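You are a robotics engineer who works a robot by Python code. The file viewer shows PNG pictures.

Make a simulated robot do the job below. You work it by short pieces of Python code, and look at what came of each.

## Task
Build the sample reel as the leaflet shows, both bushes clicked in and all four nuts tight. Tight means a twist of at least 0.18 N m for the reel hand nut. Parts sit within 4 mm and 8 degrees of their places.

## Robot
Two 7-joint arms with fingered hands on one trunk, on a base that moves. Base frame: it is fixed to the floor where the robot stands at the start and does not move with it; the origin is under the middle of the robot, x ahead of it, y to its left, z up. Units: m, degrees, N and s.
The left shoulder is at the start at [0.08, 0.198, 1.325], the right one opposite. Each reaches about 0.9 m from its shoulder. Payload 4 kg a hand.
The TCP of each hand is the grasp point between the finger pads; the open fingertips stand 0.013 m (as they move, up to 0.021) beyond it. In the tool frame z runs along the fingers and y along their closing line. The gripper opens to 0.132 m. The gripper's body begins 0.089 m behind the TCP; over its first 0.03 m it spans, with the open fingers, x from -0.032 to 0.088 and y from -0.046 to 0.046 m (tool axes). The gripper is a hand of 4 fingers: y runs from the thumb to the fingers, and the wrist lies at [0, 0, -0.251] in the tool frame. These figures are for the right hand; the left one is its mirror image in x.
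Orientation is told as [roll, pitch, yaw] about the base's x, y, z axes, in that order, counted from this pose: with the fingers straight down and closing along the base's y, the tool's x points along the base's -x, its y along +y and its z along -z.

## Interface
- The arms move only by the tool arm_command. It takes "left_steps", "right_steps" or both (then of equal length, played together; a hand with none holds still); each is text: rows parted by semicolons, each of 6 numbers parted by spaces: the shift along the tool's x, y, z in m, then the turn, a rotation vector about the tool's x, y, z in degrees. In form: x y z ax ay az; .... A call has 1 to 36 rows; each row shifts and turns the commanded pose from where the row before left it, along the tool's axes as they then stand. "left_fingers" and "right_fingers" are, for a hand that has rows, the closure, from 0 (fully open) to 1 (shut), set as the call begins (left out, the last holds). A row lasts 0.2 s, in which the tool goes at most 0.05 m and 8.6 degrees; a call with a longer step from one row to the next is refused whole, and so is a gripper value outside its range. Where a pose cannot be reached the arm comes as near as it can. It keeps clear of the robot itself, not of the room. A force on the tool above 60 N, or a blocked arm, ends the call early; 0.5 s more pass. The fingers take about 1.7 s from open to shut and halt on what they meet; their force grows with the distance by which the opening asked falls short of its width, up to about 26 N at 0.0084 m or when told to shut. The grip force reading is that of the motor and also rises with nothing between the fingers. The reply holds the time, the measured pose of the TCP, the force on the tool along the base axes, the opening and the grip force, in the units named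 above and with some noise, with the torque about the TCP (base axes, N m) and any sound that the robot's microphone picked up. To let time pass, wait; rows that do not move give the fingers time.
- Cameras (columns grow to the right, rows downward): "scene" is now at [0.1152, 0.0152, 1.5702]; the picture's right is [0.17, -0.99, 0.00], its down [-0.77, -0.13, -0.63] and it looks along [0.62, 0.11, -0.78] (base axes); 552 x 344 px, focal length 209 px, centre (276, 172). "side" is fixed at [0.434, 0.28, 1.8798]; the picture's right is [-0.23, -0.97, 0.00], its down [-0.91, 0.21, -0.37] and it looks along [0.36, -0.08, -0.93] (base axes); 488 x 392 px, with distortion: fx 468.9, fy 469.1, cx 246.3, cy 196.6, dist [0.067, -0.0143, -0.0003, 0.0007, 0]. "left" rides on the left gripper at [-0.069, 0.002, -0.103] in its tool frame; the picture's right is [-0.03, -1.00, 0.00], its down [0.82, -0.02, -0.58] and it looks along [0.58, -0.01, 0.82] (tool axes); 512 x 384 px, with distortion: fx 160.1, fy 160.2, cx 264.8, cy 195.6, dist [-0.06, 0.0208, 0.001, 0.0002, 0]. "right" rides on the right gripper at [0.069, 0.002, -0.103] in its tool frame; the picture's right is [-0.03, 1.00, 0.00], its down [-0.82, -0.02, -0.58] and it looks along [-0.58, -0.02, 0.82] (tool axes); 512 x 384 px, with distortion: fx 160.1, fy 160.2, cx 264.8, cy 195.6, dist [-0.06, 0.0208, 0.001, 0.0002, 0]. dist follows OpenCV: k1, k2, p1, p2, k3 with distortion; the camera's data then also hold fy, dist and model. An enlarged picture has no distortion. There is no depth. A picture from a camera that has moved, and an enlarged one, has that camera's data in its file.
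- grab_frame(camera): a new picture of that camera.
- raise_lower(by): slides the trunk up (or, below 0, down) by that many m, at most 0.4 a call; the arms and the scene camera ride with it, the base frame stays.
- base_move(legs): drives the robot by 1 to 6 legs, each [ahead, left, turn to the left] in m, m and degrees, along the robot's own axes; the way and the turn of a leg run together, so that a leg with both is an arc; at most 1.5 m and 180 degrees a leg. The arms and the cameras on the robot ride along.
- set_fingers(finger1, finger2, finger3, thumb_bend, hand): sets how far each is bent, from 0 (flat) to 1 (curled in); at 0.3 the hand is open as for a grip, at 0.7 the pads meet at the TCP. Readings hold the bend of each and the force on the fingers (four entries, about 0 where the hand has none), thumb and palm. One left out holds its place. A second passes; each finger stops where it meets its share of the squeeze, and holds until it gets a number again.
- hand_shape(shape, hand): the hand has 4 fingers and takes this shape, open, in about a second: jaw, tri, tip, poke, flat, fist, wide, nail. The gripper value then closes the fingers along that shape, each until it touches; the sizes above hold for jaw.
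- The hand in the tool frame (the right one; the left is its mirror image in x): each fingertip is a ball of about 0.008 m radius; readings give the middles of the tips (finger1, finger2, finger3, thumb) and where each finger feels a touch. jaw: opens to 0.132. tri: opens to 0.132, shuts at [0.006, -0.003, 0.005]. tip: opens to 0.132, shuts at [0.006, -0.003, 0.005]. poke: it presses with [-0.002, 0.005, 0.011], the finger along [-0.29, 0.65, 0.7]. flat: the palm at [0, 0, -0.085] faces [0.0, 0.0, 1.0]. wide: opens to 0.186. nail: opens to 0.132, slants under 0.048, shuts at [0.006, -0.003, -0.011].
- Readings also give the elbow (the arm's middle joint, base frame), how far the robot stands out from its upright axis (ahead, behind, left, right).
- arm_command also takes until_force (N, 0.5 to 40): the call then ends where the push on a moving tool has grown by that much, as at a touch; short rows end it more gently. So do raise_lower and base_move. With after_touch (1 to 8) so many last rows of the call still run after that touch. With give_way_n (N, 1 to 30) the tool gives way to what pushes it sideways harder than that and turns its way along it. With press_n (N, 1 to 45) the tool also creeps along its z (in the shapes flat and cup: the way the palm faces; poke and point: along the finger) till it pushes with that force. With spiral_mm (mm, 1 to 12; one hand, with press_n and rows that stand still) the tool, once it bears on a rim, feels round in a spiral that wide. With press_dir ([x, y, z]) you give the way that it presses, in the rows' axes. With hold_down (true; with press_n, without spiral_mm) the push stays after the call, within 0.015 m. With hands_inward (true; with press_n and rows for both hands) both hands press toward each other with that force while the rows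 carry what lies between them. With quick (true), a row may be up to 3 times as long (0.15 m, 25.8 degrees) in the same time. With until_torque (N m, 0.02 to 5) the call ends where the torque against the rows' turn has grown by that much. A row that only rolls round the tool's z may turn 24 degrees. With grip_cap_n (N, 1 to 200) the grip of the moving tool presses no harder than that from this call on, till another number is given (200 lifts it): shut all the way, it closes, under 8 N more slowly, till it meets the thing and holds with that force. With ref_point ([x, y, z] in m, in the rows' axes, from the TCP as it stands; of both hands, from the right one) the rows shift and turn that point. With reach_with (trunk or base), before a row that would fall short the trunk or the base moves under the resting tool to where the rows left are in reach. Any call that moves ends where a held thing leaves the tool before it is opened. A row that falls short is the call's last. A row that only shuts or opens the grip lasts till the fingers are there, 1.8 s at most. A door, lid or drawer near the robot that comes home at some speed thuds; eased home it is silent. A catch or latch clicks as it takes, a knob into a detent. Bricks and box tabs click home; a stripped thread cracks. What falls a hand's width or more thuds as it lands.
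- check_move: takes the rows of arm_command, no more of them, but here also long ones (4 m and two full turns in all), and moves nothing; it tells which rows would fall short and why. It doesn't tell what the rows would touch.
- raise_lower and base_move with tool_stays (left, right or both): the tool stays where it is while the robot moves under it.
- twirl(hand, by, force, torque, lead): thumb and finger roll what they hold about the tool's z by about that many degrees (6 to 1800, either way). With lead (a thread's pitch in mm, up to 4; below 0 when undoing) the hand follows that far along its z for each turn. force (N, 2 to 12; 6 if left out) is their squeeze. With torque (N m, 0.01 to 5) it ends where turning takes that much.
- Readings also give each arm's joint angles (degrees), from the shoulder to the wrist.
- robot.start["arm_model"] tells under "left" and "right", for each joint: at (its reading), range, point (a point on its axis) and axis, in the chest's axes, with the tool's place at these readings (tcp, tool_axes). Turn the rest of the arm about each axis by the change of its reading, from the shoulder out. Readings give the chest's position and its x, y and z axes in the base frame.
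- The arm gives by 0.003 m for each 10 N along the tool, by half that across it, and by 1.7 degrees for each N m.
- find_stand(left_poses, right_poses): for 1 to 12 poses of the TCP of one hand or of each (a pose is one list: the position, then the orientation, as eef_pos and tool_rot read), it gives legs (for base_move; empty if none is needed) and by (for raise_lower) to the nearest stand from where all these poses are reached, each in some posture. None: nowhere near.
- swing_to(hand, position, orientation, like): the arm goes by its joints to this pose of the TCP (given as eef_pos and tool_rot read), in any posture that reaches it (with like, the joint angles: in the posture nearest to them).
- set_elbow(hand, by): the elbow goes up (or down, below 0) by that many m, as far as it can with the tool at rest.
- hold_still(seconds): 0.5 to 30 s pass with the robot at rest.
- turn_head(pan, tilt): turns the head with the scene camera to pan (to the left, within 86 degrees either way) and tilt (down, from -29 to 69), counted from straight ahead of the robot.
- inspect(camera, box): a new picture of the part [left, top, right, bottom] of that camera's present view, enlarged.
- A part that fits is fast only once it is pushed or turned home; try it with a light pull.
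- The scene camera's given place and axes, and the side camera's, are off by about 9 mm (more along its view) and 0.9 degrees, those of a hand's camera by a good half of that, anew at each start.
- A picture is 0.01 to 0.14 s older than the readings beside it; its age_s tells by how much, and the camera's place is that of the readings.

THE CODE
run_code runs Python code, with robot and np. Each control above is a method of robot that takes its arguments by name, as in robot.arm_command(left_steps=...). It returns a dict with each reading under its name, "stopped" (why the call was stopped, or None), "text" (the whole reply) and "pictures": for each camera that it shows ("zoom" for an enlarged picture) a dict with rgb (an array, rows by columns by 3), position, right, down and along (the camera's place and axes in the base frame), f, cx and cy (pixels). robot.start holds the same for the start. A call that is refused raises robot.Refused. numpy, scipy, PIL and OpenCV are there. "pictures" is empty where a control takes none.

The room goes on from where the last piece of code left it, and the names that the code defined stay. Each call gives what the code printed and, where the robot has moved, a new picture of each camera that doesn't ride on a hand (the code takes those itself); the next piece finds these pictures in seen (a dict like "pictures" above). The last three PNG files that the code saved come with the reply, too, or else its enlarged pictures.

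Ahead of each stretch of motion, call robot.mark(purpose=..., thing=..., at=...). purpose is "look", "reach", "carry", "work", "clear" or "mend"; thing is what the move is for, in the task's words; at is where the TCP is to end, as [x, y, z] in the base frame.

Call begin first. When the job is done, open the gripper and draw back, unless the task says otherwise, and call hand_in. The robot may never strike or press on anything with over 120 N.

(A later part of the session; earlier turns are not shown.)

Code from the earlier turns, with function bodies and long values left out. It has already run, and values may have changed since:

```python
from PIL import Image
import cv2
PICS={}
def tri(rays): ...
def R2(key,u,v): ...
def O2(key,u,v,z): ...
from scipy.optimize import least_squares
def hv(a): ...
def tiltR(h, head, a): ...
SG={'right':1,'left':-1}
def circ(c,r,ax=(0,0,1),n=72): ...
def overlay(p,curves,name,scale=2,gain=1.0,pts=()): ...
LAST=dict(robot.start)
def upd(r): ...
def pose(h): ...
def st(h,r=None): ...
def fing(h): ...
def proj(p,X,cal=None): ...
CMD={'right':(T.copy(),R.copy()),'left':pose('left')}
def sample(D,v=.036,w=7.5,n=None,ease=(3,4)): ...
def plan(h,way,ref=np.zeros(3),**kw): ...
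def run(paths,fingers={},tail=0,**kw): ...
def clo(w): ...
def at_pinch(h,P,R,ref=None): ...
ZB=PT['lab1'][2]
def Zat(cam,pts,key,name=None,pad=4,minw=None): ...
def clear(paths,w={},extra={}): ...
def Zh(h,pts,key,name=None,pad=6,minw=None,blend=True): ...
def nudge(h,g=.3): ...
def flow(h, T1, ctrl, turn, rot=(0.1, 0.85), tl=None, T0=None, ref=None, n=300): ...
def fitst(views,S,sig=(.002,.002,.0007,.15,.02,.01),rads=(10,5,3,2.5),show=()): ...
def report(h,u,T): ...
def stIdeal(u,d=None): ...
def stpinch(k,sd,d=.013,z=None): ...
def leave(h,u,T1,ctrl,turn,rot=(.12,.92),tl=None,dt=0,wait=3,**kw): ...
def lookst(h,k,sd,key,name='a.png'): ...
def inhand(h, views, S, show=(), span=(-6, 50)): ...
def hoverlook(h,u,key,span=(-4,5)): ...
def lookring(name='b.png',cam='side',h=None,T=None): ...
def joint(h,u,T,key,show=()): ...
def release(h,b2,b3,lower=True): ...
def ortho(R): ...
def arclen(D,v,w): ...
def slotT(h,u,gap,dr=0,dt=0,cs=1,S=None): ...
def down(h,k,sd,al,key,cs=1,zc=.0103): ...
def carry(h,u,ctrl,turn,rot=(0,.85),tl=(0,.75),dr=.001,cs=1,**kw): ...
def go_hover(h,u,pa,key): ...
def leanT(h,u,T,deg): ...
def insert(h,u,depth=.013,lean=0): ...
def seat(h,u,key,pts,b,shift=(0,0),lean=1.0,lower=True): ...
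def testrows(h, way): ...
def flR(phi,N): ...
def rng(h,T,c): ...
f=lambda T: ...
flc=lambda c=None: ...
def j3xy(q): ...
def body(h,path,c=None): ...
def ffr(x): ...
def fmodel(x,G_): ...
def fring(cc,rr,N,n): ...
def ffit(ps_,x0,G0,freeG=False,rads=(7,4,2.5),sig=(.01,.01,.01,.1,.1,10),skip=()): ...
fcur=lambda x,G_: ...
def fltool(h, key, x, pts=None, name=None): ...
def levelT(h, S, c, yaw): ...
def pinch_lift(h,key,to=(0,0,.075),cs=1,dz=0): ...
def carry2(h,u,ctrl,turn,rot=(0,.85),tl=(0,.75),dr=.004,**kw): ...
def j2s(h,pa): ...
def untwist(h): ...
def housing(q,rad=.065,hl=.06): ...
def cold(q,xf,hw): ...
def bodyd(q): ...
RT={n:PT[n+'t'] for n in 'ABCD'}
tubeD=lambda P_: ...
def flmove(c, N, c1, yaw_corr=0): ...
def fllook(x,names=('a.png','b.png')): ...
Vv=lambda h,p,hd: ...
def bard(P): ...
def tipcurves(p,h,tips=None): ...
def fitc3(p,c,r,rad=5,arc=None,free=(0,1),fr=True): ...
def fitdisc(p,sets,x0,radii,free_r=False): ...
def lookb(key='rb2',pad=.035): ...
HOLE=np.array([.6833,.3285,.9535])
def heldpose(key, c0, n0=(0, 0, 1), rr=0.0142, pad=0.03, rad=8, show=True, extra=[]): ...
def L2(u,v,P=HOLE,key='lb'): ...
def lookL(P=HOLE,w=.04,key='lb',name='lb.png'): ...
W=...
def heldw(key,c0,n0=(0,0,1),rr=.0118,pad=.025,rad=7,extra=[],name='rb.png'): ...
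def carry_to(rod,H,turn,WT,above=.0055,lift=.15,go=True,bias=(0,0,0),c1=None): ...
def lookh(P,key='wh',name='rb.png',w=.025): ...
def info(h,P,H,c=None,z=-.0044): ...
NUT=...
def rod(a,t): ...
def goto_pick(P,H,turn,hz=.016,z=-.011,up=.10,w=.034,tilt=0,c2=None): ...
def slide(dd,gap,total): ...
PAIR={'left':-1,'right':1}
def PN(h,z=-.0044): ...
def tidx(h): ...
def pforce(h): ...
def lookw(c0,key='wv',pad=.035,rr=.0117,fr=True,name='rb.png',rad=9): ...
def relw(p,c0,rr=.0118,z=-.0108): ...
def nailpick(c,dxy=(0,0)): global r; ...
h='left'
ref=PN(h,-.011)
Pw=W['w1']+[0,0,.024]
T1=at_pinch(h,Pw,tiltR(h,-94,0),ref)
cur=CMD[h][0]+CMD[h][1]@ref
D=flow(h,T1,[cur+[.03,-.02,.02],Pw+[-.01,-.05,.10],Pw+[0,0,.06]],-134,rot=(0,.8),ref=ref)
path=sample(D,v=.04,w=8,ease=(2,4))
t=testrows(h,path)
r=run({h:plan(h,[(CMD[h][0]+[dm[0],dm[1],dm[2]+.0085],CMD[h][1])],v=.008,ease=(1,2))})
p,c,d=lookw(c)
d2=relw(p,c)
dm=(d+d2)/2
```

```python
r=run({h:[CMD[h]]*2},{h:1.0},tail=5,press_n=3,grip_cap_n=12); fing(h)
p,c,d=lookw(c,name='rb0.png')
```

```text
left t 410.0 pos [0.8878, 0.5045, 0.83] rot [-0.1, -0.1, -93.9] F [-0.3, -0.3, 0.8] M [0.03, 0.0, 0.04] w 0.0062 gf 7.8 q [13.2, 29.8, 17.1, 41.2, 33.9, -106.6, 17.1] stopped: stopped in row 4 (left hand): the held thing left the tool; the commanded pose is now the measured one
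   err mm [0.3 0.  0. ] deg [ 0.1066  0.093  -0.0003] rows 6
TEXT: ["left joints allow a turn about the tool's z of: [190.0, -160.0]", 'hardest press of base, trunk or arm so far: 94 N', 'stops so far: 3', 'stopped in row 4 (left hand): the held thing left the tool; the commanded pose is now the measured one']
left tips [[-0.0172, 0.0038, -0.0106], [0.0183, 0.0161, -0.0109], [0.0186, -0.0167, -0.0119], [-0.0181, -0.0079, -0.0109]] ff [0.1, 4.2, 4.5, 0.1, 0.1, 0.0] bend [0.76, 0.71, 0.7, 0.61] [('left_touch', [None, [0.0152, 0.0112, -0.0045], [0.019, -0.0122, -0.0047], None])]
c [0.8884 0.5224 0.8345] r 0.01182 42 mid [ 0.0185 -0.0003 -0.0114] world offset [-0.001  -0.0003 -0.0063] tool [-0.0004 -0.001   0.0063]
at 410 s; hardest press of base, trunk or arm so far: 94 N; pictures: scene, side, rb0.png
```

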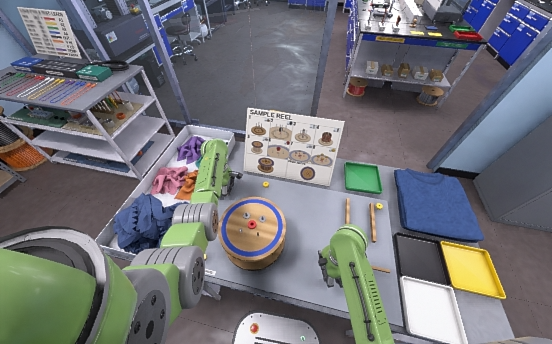

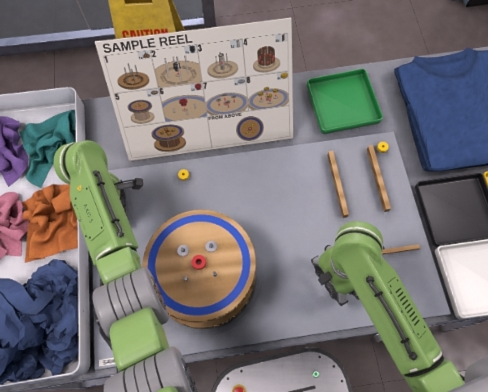

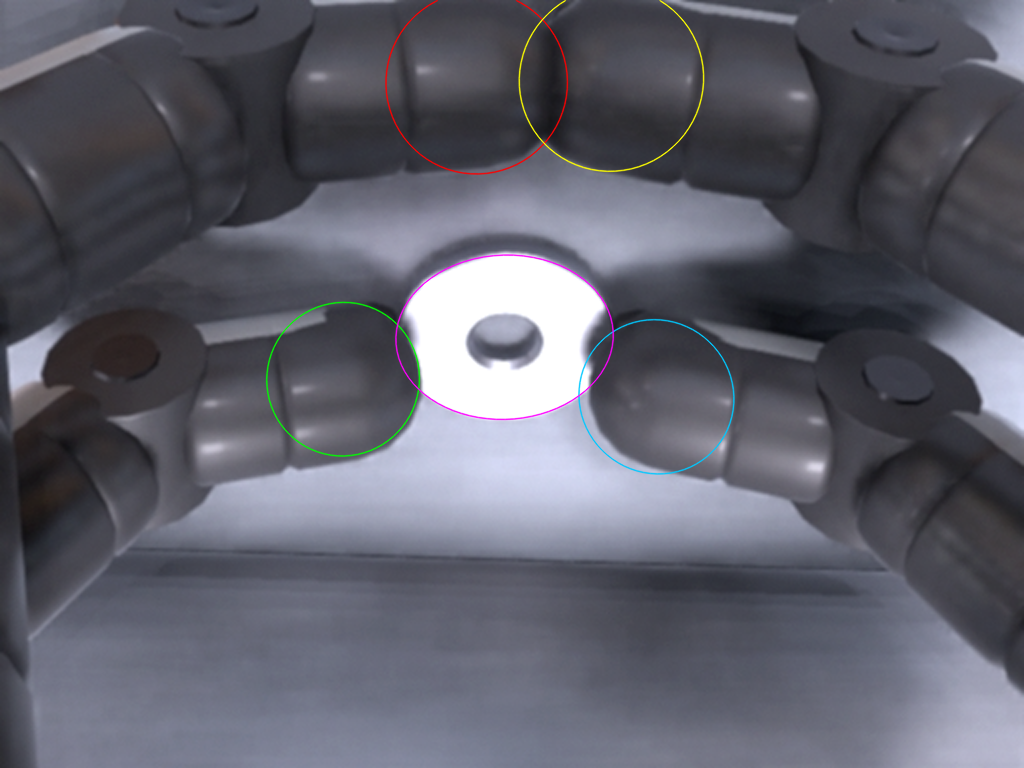

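```python
robot.mark(purpose='carry',thing='washer',at=list(CMD[h][0]+[0,0,.028]))
T=p['T']; WT=T[1].T@(c-T[0]); p0_,R_=CMD[h]
r=run({h:[CMD[h]]+[(p0_+[0,0,z],R_) for z in (.004,.012,.020,.028)]},grip_cap_n=9); fing(h); nudge(h,.8)
T=pose(h); p,c,n=heldw('wh',T[0]+T[1]@[WT[0],WT[1],-.0044]); WT=p['T'][1].T@(c-p['T'][0])
```

```text
left t 411.3 pos [0.8891, 0.5044, 0.8573] rot [0.0, -0.1, -93.9] F [-0.8, -0.1, 0.6] M [0.01, -0.03, -0.03] w 0.0056 gf 9.4 q [13.2, 27.3, 22.0, 43.4, 37.2, -113.1, 20.3] stopped: None
   err mm [ 1.3 -0.1 -0.7] deg [-0.0068 -0.0998  0.0002] rows 4
TEXT: ["left joints allow a turn about the tool's z of: [190.0, -160.0]", 'hardest press of base, trunk or arm so far: 94 N', 'stops so far: 3']
left tips [[-0.0172, 0.0038, -0.0106], [0.0183, 0.0161, -0.0109], [0.0186, -0.0167, -0.0119], [-0.0177, -0.0075, -0.011]] ff [0.0, 6.7, 7.0, 0.0, 0.0, 0.1] bend [0.76, 0.71, 0.7, 0.85] [('left_touch', [None, [0.0163, 0.0109, -0.0045], [0.0193, -0.0119, -0.004], None])]
top [0.8896 0.5234 0.8605] tilt deg [ 0.6912 -2.6502] inl 56 / 80 tool [ 0.0191 -0.0012 -0.0029] [-0.0464  0.015  -0.9988]
at 411 s; hardest press of base, trunk or arm so far: 94 N; pictures: scene, side, rb.png
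```

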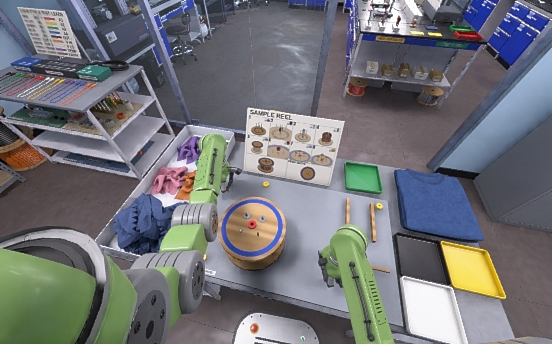

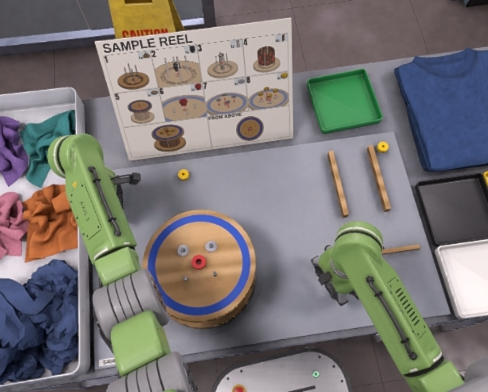

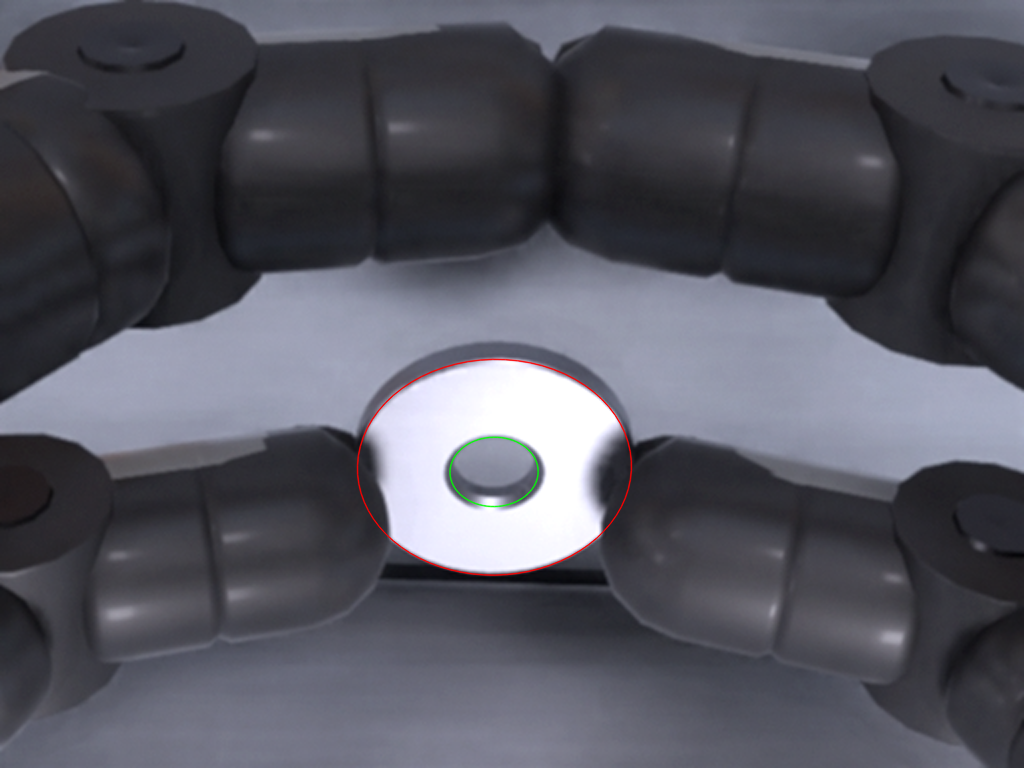

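```python
WT=np.array([.0185,-.0011,-.0038]); top=np.array(RT['C'])+[0,0,.0058]; T1=at_pinch(h,top,tiltR(h,-139,0),WT); cur=CMD[h][0]+CMD[h][1]@WT
D=flow(h,T1,[cur+[-.01,-.06,.14],np.array([.82,.29,1.04]),top+[.03,-.01,.04],top+[0,0,.045]],-45,rot=(.1,.8),ref=WT)
path=sample(D,v=.038,w=8,ease=(2,5)); t=testrows(h,path)
print(len(path),t); body(h,path); clear({h:[(T_[0]+T_[1]@[0,0,-.016],T_[1]) for T_ in path]},{h:.02}); print(np.round([T_[0]+T_[1]@WT for T_ in path],3))
```

```text
17 every row is in reach
left upper arm margin mm: likely [165. 166. 155. 145. 135. 125. 111.  92.  72.  43.  32.  38.  40.  46.  46.  45.  44.] worst [154. 150. 143. 133. 122. 113.  98.  75.  54.  31.  30.  36.  40.  43.  43.  43.  43.]
left wrist range [  39. -166.   22.] [  77. -116.   52.] end [ -19.  -56.   92.   76.   60. -148.   30.]
clear mm {('l', 'board'): (27, 0, 0), ('l', 'rods'): (9, 16, 7), ('l', 'bin'): (38, 0, 1), ('l', 'top'): (22, 16, 0), ('l', 'staves'): (27, 16, 21)} rows 16
[[0.889 0.523 0.861]
 [0.888 0.519 0.869]
 [0.886 0.507 0.892]
 [0.879 0.486 0.92 ]
 [0.87  0.462 0.944]
 [0.858 0.437 0.965]
 [0.843 0.411 0.982]
 [0.824 0.385 0.996]
 [0.802 0.361 1.006]
 [0.776 0.339 1.014]
 [0.748 0.322 1.018]
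 [0.717 0.308 1.018]
 [0.687 0.301 1.014]
 [0.665 0.3   1.005]
 [0.655 0.301 0.992]
 [0.653 0.301 0.981]
 [0.653 0.301 0.978]]
at 411 s; hardest press of base, trunk or arm so far: 94 N; pictures: scene, side
```

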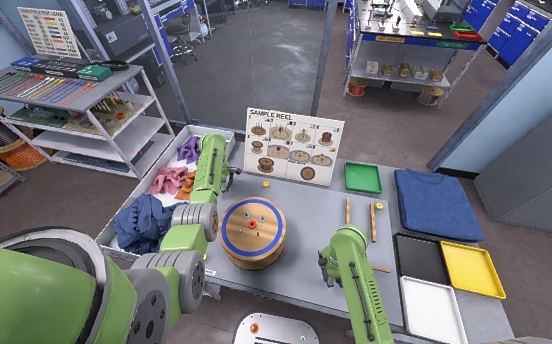

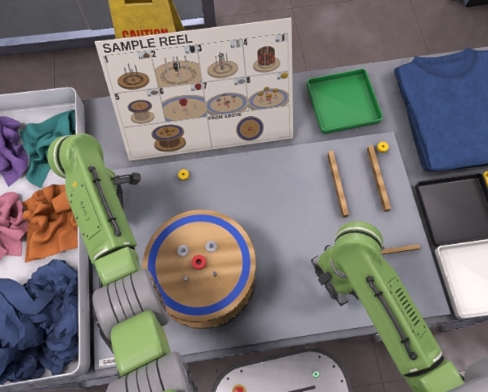

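```python
D=flow(h,T1,[cur+[-.01,-.06,.14],np.array([.82,.29,1.01]),top+[.03,-.01,.016],top+[0,0,.022]],-45,rot=(.1,.8),ref=WT)
path=sample(D,v=.036,w=8,ease=(2,5)); t=testrows(h,path)
print(len(path),t); body(h,path); clear({h:[(T_[0]+T_[1]@[0,0,-.016],T_[1]) for T_ in path]},{h:.02}); print(np.round([T_[0]+T_[1]@WT for T_ in path],3)[-9:])
if t.startswith('every'):
    robot.mark(purpose='carry',thing='washer',at=list(path[-1][0]-[0,0,.02]))
    r=run({h:path}); fing(h)
    T=pose(h); Rt=np.array(RT['C'])
    p,c,n=heldw('wh',T[0]+T[1]@WT,extra=[circ(Rt,.003),circ(HOLE+[0,0,.010],.0142)])
    ps=Zat('side',np.array([Rt+[a*.04,b*.04,0] for a in(1,-1) for b in (1,-1)]),'sb','sb.png')
    pr=Zh('right',np.array([Rt+[a*.03,b*.03,dz] for a in(1,-1) for b in (1,-1) for dz in (-.02,.02)]),'ro','ro.png')
```

```text
17 every row is in reach
left upper arm margin mm: likely [165. 162. 155. 145. 135. 125. 115.  92.  72.  52.  29.  36.  38.  41.  44.  45.  44.] worst [154. 154. 143. 133. 122. 113.  98.  79.  55.  36.  29.  34.  38.  41.  42.  43.  43.]
left wrist range [  39. -155.   22.] [  67. -116.   48.] end [ -19.  -56.   92.   76.   60. -148.   30.]
clear mm {('l', 'board'): (27, 0, 0), ('l', 'rods'): (9, 16, 7), ('l', 'bin'): (38, 0, 1), ('l', 'top'): (22, 16, 0), ('l', 'staves'): (27, 16, 21)} rows 16
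[[0.805 0.364 0.989]
 [0.781 0.343 0.994]
 [0.754 0.325 0.997]
 [0.725 0.311 0.997]
 [0.697 0.303 0.996]
 [0.675 0.3   0.993]
 [0.659 0.3   0.988]
 [0.653 0.301 0.981]
 [0.653 0.301 0.978]]
left t 415.8 pos [0.6407, 0.2913, 0.9709] rot [0.0, 0.1, -138.9] F [-0.2, 0.1, -0.2] M [-0.03, 0.01, 0.02] w 0.0056 gf 9.1 q [-18.9, -46.7, 77.9, 82.7, 62.3, -150.7, 32.5] stopped: None
   err mm [ 1.1342  3.0065 -3.091 ] deg [ 0.0657 -0.0754  0.1   ] rows 16
TEXT: ["left joints allow a turn about the tool's z of: [210.0, -150.0]", 'hardest press of base, trunk or arm so far: 94 N', 'stops so far: 3']
left tips [[-0.0172, 0.0038, -0.0106], [0.0183, 0.0161, -0.0109], [0.0186, -0.0167, -0.0119], [-0.0177, -0.0075, -0.011]] ff [0.0, 6.4, 6.7, 0.1, 0.0, 0.0] bend [0.76, 0.71, 0.71, 0.85] [('left_touch', [None, [0.0174, 0.0113, -0.0038], [0.0177, -0.0116, -0.0047], None])]
top [0.654  0.3037 0.9751] tilt deg [-0.8651 -1.3252] inl 63 / 80 tool [ 0.0189 -0.0011 -0.0027] [-0.0253  0.0071 -0.9997]
Traceback (most recent call last):
  File "code57", line 5, in Zh
    p=Zat(h,pts,key,name,pad,minw)
  File "code42", line 3, in Zat
    def Zat(cam,pts,key,name=None,pad=4,minw=None): return _Zat(cam,pts,key,pad,name,minw)
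                                                           ~~~~^^^^^^^^^^^^^^^^^^^^^^^^^^^
  File "code37", line 61, in Zat
    return Z(cam,box,key,name)
  File "code6", line 5, in Z
    p=robot.inspect(camera=cam,box=box)['pictures']['zoom']
      ~~~~~~~~~~~~~^^^^^^^^^^^^^^^^^^^^
Refused: 393 is not a number from 0 to 384
at 416 s; hardest press of base, trunk or arm so far: 94 N; pictures: scene, side, rb.png, sb.png
```

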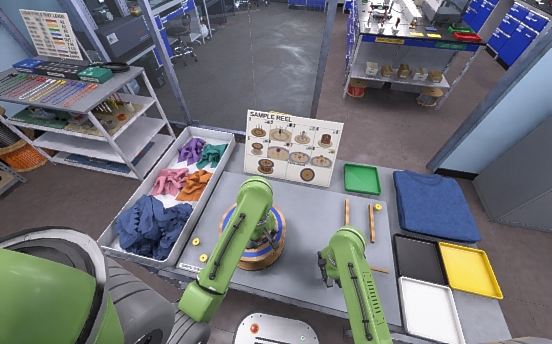

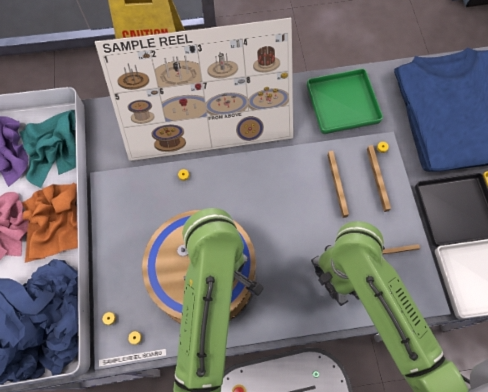

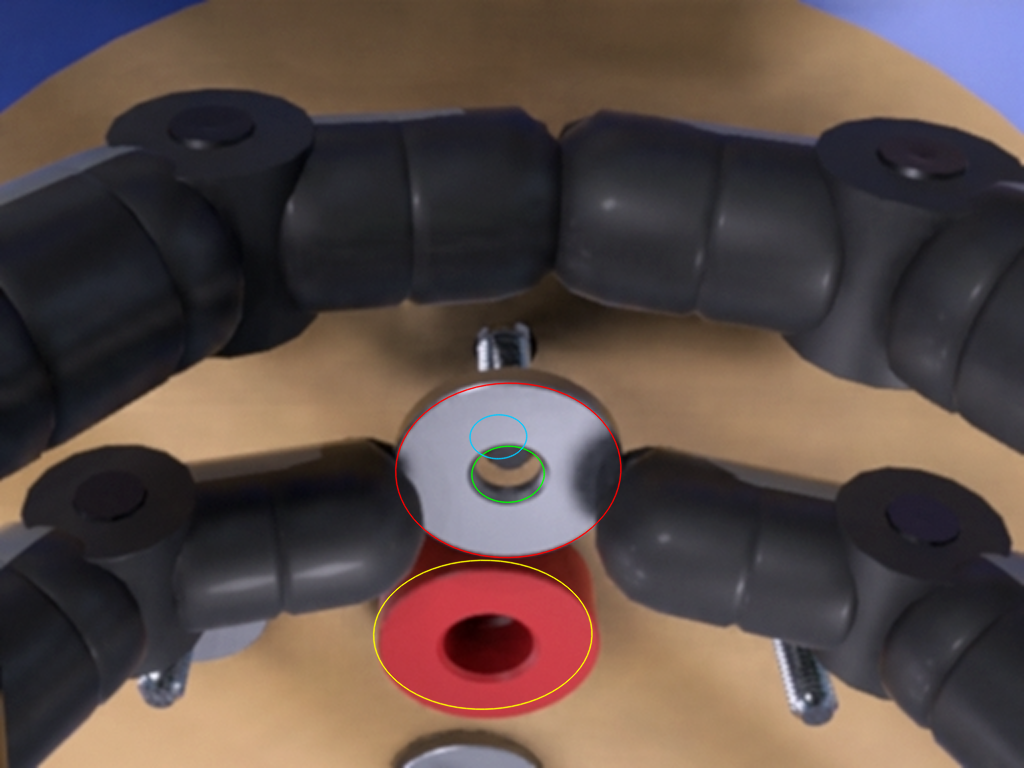

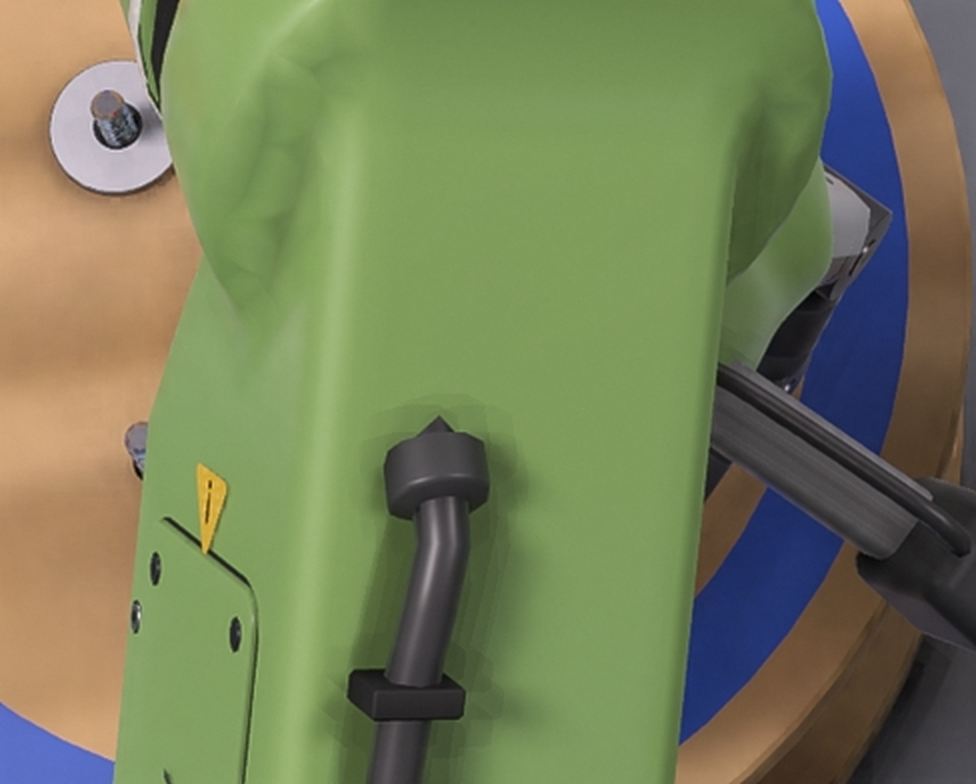

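```python
p=PICS['wh']
im=cv2.resize(p['rgb'][150:270,200:310],None,fx=8,fy=8,interpolation=cv2.INTER_CUBIC); Image.fromarray(im).save('z.png')
cb,rb,k=fitc3(p,HOLE+[0,0,.010],.0142,rad=6,free=(0,1,2),fr=False,arc=lambda v:v@hv(41)>-.006); print('bush',cb-HOLE-[0,0,.010],k)
obs=[(np.array(RT['B']),(160,687)),(np.array(RT['D']),(814,704)),(np.array(RT['C'])-[0,0,.0185],(505,345)),(HOLE+[0,0,.010],(488,645))]
s=least_squares(lambda x:np.concatenate([proj(p,X+x)*2-uv for X,uv in obs]),np.zeros(3),x_scale=1e-3); print(s.x,np.round(s.fun,1))
Rr=np.array(RT['C'])+s.x; print('rod',Rr)
for zz in(-.0028,-.0038,-.0048):
    T=p['T']; zc=(T[0]+T[1]@[.018,0,zz])[2]; print(zz,O2('wh',508,473,zc)-Rr)
overlay(p,[circ(Rr,.003),circ(Rr,.002),circ(Rr-[0,0,.0185],.0036),circ(HOLE+[0,0,.01]+s.x,.0142)],'rb.png')
```

```text
bush [-0.0013 -0.0003  0.0023] 44
[-0.      0.0015  0.0001] [ 0.7  0.9 -0.2  0.8 -2.6 -0.7  2.4 -1. ]
rod [0.6528 0.3027 0.9721]
-0.0028 [0.001  0.0008 0.0031]
-0.0038 [0.0004 0.0002 0.0041]
-0.0048 [-0.0002 -0.0004  0.0051]
at 416 s; hardest press of base, trunk or arm so far: 94 N; pictures: z.png, rb.png
```

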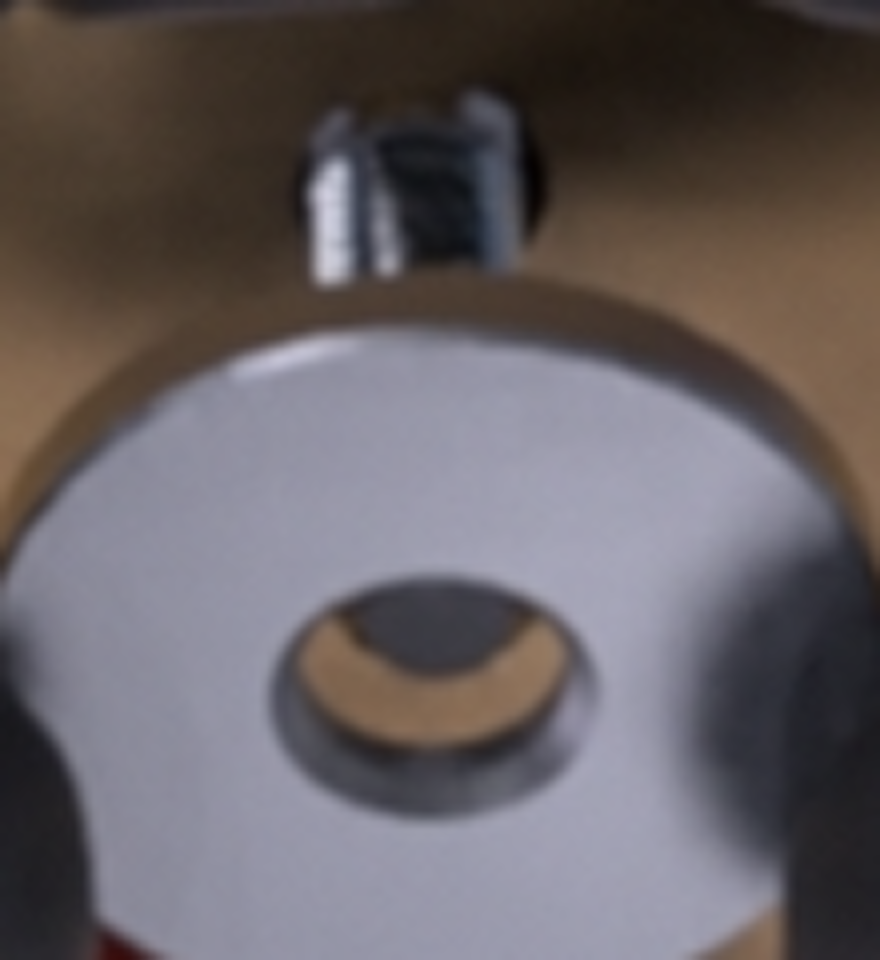

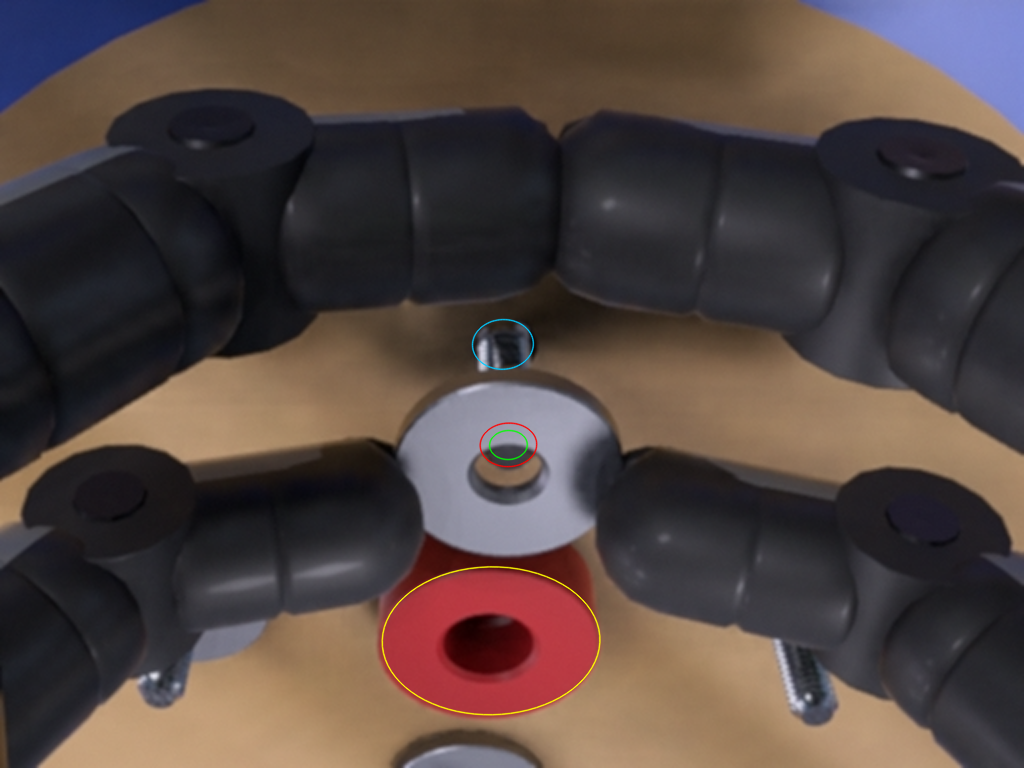

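```python
r=slide(.0005*hv(41),1.2,16.5); fing(h)
T=pose(h); p=lookh(T[0]+T[1]@WT)
```

```text
left t 417.3 pos [0.6415, 0.2894, 0.9698] rot [0.0, 0.2, -138.9] F [-0.8, 1.0, 0.2] M [0.03, -0.03, 0.01] w 0.0056 gf 8.7 q [-19.1, -46.4, 77.6, 82.6, 61.9, -150.3, 32.4] stopped: stopped in row 5 (left hand): the force on the tool changed by as much as was asked; the commanded pose now lies on the row's line, as far along as the tool got
   err mm [ 1.5569  0.7784 12.309 ] deg [ 0.1313 -0.1508  0.1   ] rows 8
TEXT: ["left joints allow a turn about the tool's z of: [210.0, -150.0]", 'hardest press of base, trunk or arm so far: 94 N', 'stops so far: 3', "stopped in row 5 (left hand): the force on the tool changed by as much as was asked; the commanded pose now lies on the row's line, as far along as the tool got"]
left tips [[-0.0172, 0.0038, -0.0106], [0.0183, 0.0161, -0.0109], [0.0186, -0.0167, -0.0119], [-0.0177, -0.0075, -0.011]] ff [0.0, 6.7, 7.6, 0.0, 0.0, 0.0] bend [0.76, 0.71, 0.7, 0.85] [('left_touch', [None, [0.0172, 0.0107, -0.0043], [0.0182, -0.0123, -0.0043], None])]
at 417 s; hardest press of base, trunk or arm so far: 94 N; pictures: scene, side, rb.png
```

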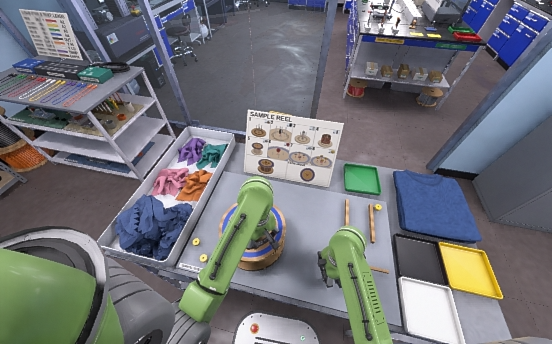

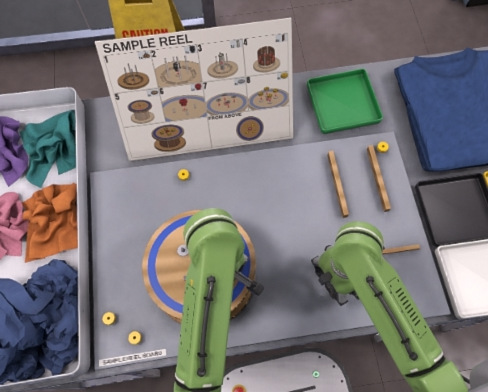

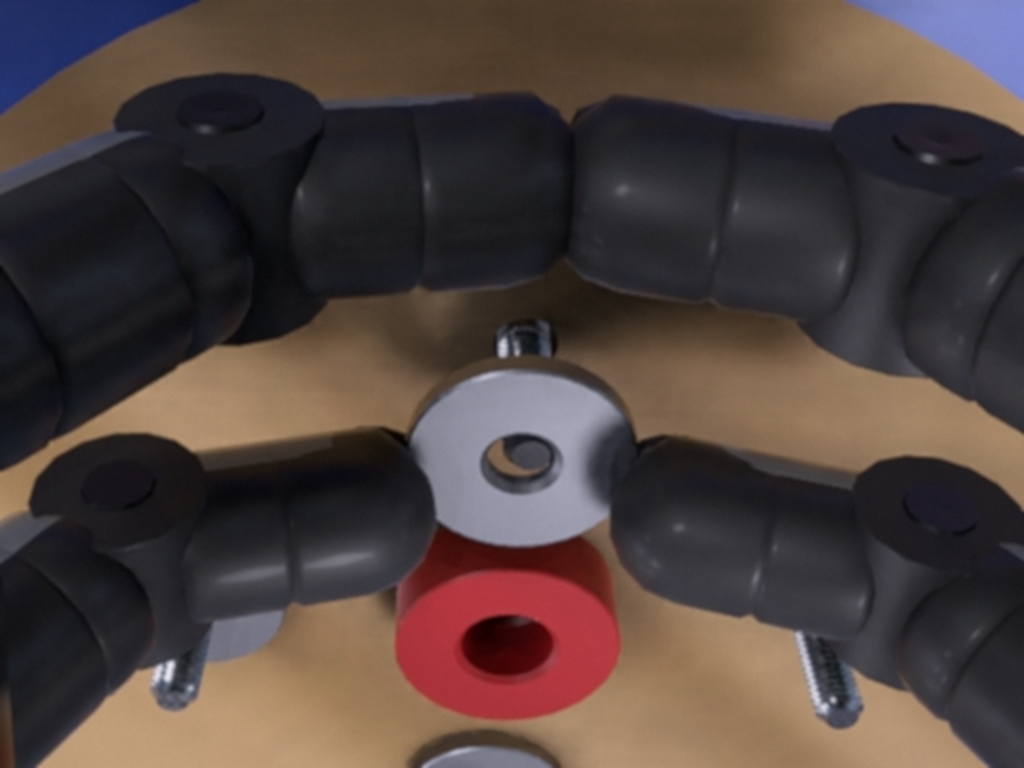

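```python
p0_,R_=CMD[h]; dd=R_@[0,-.0011,0]+.0003*hv(41)
path=[CMD[h]]+[(p0_+dd+[0,0,-z*1e-3],R_) for z in (-.4,-.4,.7,2,4.5,8,11.5,14.5)]
r=run({h:path},until_force=2.5); fing(h)
T=pose(h); p=lookh(T[0]+T[1]@WT)
```

```text
left t 419.4 pos [0.6407, 0.2893, 0.9571] rot [0.0, 0.2, -138.9] F [0.7, 1.4, 0.1] M [0.0, -0.02, 0.04] w 0.0055 gf 8.9 q [-19.0, -45.2, 74.0, 83.8, 59.7, -147.6, 30.1] stopped: None
   err mm [-0.3033 -1.1257  1.8   ] deg [0. 0. 0.] rows 8
TEXT: ["left joints allow a turn about the tool's z of: [210.0, -150.0]", 'hardest press of base, trunk or arm so far: 94 N', 'stops so far: 3']
left tips [[-0.0172, 0.0038, -0.0106], [0.0183, 0.0161, -0.0109], [0.0186, -0.0167, -0.0119], [-0.0177, -0.0075, -0.011]] ff [0.0, 6.5, 6.8, 0.0, 0.2, 0.0] bend [0.76, 0.71, 0.7, 0.85] [('left_touch', [None, [0.0167, 0.0109, -0.0049], [0.0186, -0.0124, -0.0036], None])]
at 419 s; hardest press of base, trunk or arm so far: 94 N; pictures: scene, side, rb.png
```

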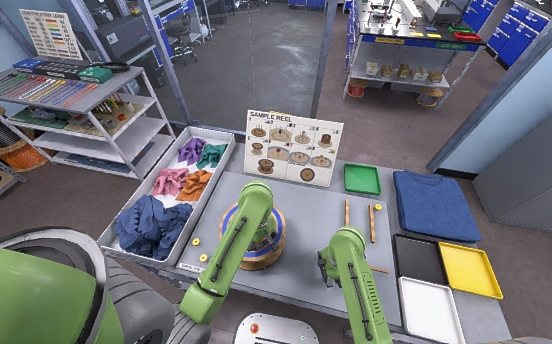

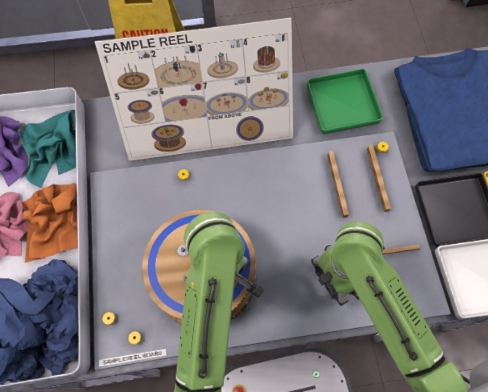

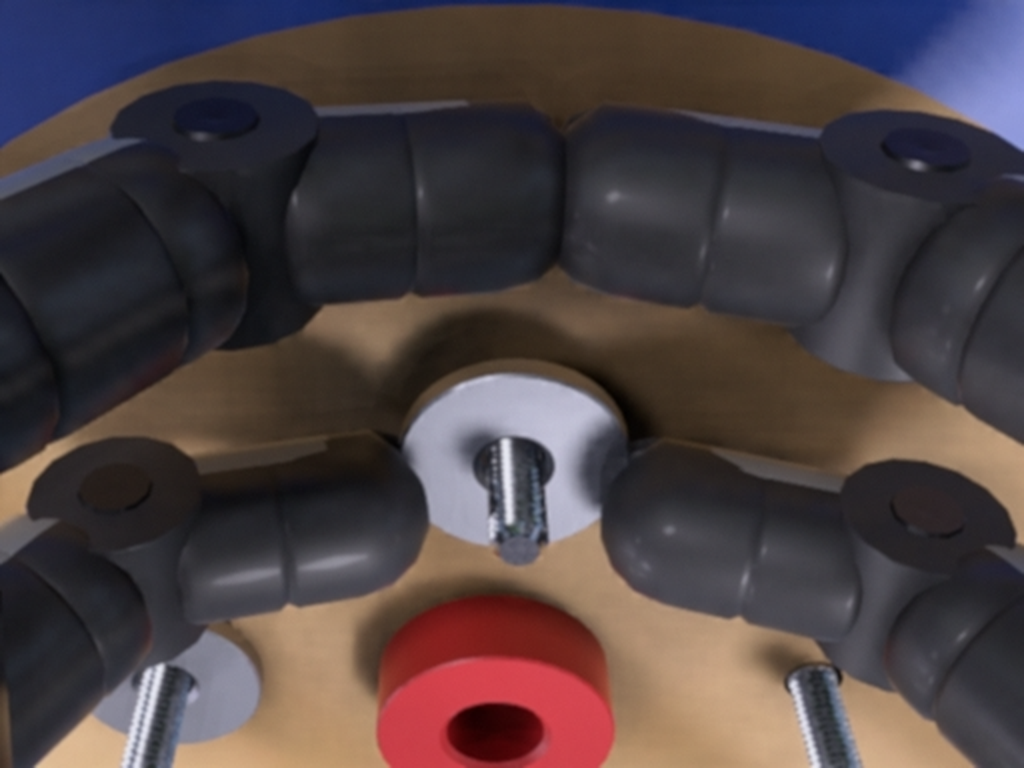

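```python
robot.mark(purpose='clear',thing='washer',at=list(CMD[h][0]+[0,0,.04]))
r=run({h:[CMD[h]]*2},{h:clo(.036)}); fing(h)
T=pose(h); p=lookh(T[0]+T[1]@WT)
ps=Zat('side',np.array([NUT['n1']+[a*.02,b*.02,0] for a in(1,-1) for b in (1,-1)]),'n1s','n1s.png')
```

```text
left t 420.9 pos [0.6403, 0.2889, 0.9566] rot [0.0, 0.1, -138.9] F [0.0, 0.3, 0.2] M [-0.02, 0.01, -0.02] w 0.0357 gf 0.1 q [-19.1, -45.2, 73.9, 83.9, 59.6, -147.5, 30.1] stopped: None
   err mm [-0.7033 -1.5257  1.3   ] deg [-0.0657  0.0754  0.    ] rows 1
TEXT: ["left joints allow a turn about the tool's z of: [210.0, -150.0]", 'hardest press of base, trunk or arm so far: 94 N', 'stops so far: 3']
left tips [[-0.0182, 0.0263, -0.0112], [0.0184, 0.0254, -0.0106], [0.0181, -0.0257, -0.0101], [-0.0182, -0.0263, -0.0114]] ff [0.0, 0.0, 0.0, 0.0, 0.0, 0.1] bend [0.64, 0.63, 0.63, 0.48] [('left_touch', [None, [0.0167, 0.0109, -0.0049], [0.0186, -0.0124, -0.0036], None])]
at 421 s; hardest press of base, trunk or arm so far: 94 N; pictures: scene, side, rb.png, n1s.png
```

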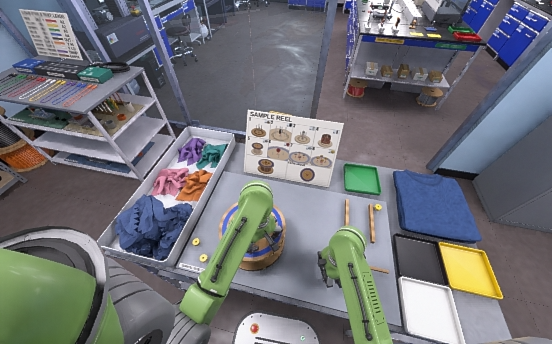

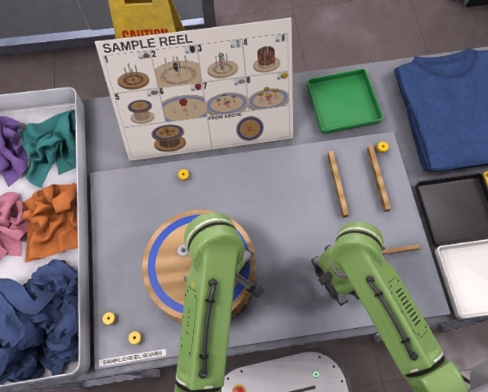

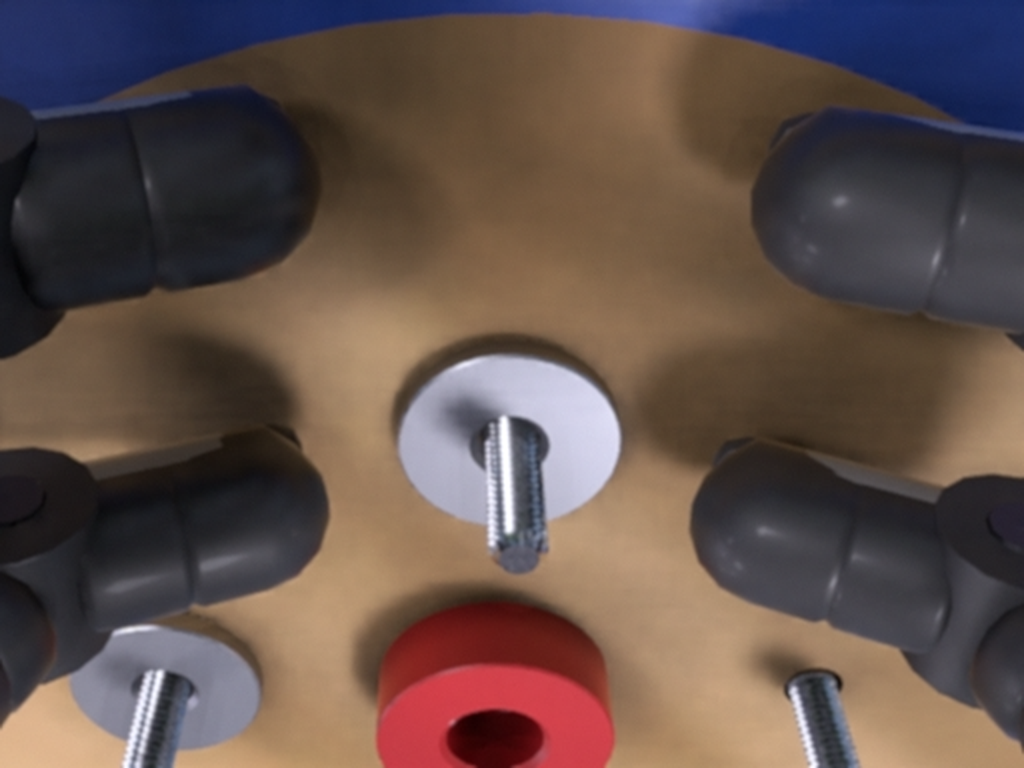

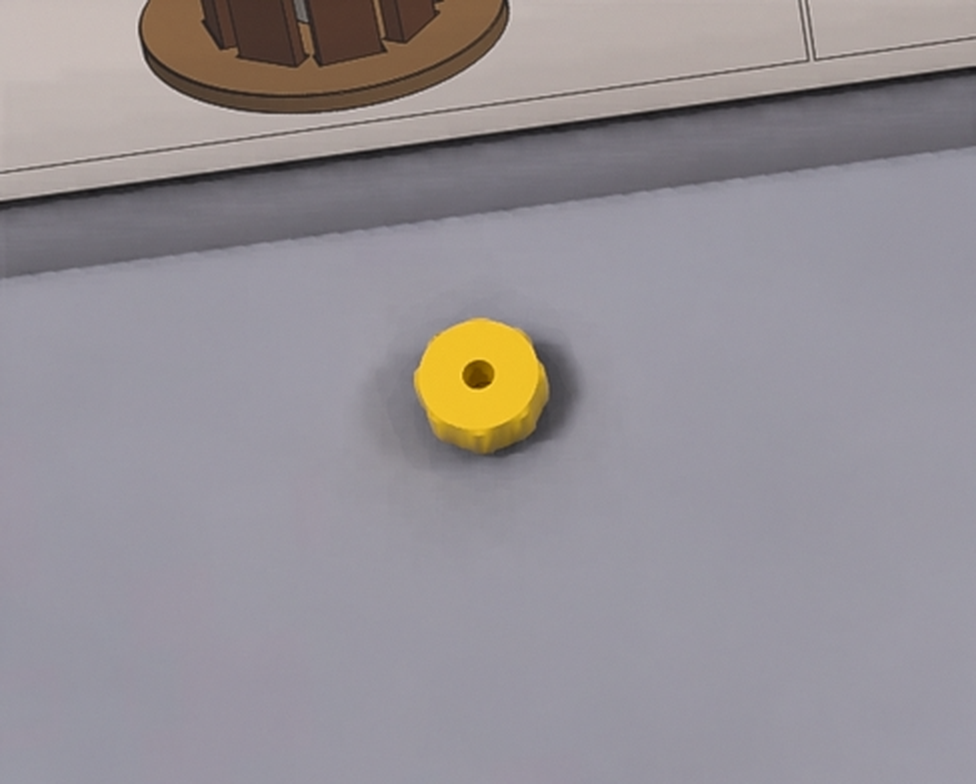

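```python
X,e=tri([R2('n1l',667,485),R2('n1s',478,374)]); print(X,e)
c1,r1,k=fitc3(PICS['n1s'],X,.013,rad=4); print(c1,r1,k)
c2,r2,k=fitc3(PICS['n1l'],X,.013,rad=5); print(c2,r2,k)
overlay(PICS['n1l'],[circ(c2,r2),circ(c2-[0,0,.002],.0142),circ(c2-[0,0,.010],.0142),circ(c2-[0,0,.012],.013),circ([c2[0],c2[1],ZB],.013)],'z.png')
print(np.linalg.norm(O2('n1s',462,374,X[2])-O2('n1s',494,374,X[2])),np.linalg.norm(O2('n1s',414,380,X[2]-.002)-O2('n1s',546,373,X[2]-.002)))
```

```text
[0.9369 0.3313 0.8477] [np.float64(0.0001858810086192554), np.float64(0.00018588100861936148)]
[0.9367 0.3314 0.8477] 0.012507388718899337 55
[0.937  0.3314 0.8477] 0.01235484843012769 68
0.006652117967706591 0.0274503703878502
at 421 s; hardest press of base, trunk or arm so far: 94 N; pictures: z.png
```

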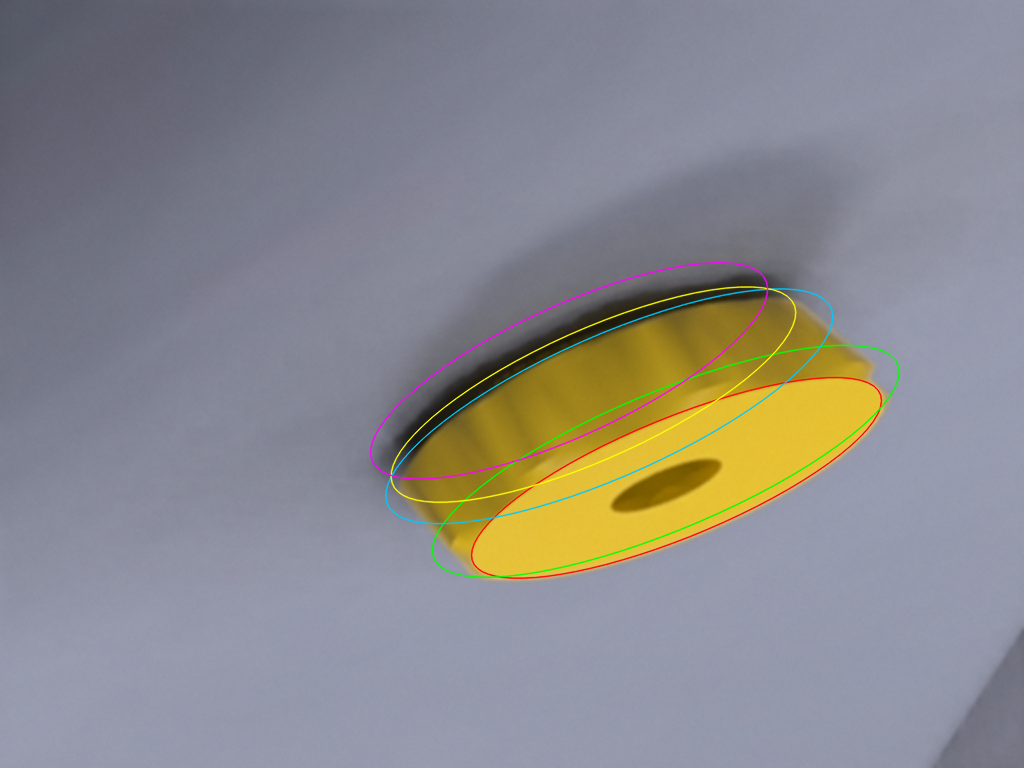

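```python
NUT['n1']=np.array([.9369,.3314,.8472]); PAIR['left']=1; nudge(h,.7)
ref=PN(h,-.011); Pw=NUT['n1']+[0,0,.020]; T1=at_pinch(h,Pw,tiltR(h,-55,0),ref); cur=CMD[h][0]+CMD[h][1]@ref
D=flow(h,T1,[cur+[0,0,.075],cur+[.16,0,.03],Pw+[-.01,0,.15]],84,rot=(.2,.88),ref=ref)
path=sample(D,v=.038,w=8,ease=(3,5)); t=testrows(h,path)
print(len(path),t); body(h,path); clear({h:[(T_[0]+T_[1]@[0,0,-.016],T_[1]) for T_ in path[2:]]},{h:.036}); print(np.round([T_[0]+T_[1]@ref for T_ in path],3))
```

```text
19 every row is in reach
left upper arm margin mm: likely [ 44.  43.  43.  41.  36.  32.  29.  42.  60.  78.  96. 114. 128. 150. 171. 183. 194. 201. 201.] worst [ 42.  42.  42.  38.  35.  32.  29.  38.  51.  69.  87. 110. 128. 150. 171. 183. 194. 201. 201.]
left wrist range [  29. -151.   29.] [ 63. -95.  76.] end [ -4.  38.  31.  11.  29. -95.  68.]
clear mm {('l', 'board'): (26, 16, 0), ('l', 'rods'): (16, 0, 7), ('l', 'top'): (27, 0, 14), ('l', 'staves'): (31, 0, 21)} rows 16
[[0.627 0.278 0.967]
 [0.627 0.278 0.973]
 [0.635 0.278 0.99 ]
 [0.662 0.279 1.004]
 [0.695 0.282 1.009]
 [0.722 0.285 1.009]
 [0.747 0.289 1.008]
 [0.77  0.292 1.005]
 [0.792 0.296 1.001]
 [0.814 0.301 0.997]
 [0.836 0.305 0.99 ]
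 [0.858 0.31  0.982]
 [0.88  0.316 0.97 ]
 [0.903 0.322 0.952]
 [0.923 0.328 0.924]
 [0.932 0.33  0.9  ]
 [0.935 0.331 0.882]
 [0.937 0.331 0.871]
 [0.937 0.331 0.867]]
at 421 s; hardest press of base, trunk or arm so far: 94 N; pictures: scene, side
```

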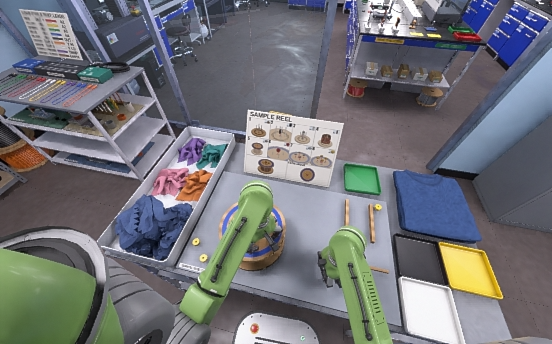

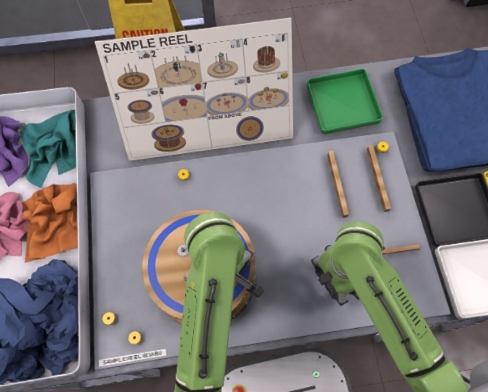

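```python
robot.mark(purpose='reach',thing='nut',at=list(path[-1][0]-[0,0,.018]))
r=run({h:path}); fing(h)
p,c,d=lookw(NUT['n1'],rr=.0124); d2=relw(p,c,rr=.0124)
```

```text
left t 425.0 pos [0.9274, 0.3472, 0.8556] rot [0.1, 0.1, -54.8] F [0.9, 0.4, 0.3] M [0.01, 0.01, -0.01] w 0.036 gf 0.1 q [-3.7, 35.6, 26.5, 19.7, 29.8, -98.0, 69.1] stopped: None
   err mm [ 0.8244  1.0553 -0.6   ] deg [ 0.1393 -0.0243  0.1999] rows 18
TEXT: ["left joints allow a turn about the tool's z of: [240.0, -100.0]", 'hardest press of base, trunk or arm so far: 94 N', 'stops so far: 3']
left tips [[-0.0182, 0.0263, -0.0112], [0.0184, 0.0254, -0.0106], [0.0181, -0.0257, -0.0101], [-0.0182, -0.0263, -0.0114]] ff [0.0, 0.0, 0.1, 0.1, 0.0, 0.0] bend [0.64, 0.63, 0.63, 0.48] [('left_touch', [None, [0.0167, 0.0109, -0.0049], [0.0186, -0.0124, -0.0036], None])]
c [0.9361 0.3319 0.8472] r 0.01251 55 mid [-0.0182  0.     -0.0113] world offset [-0.0009 -0.0001 -0.0201] tool [ 0.0005 -0.0008  0.0201]
size-based offset [-0.0006 -0.0004 -0.0186] 55
at 425 s; hardest press of base, trunk or arm so far: 94 N; pictures: scene, side, rb.png
```

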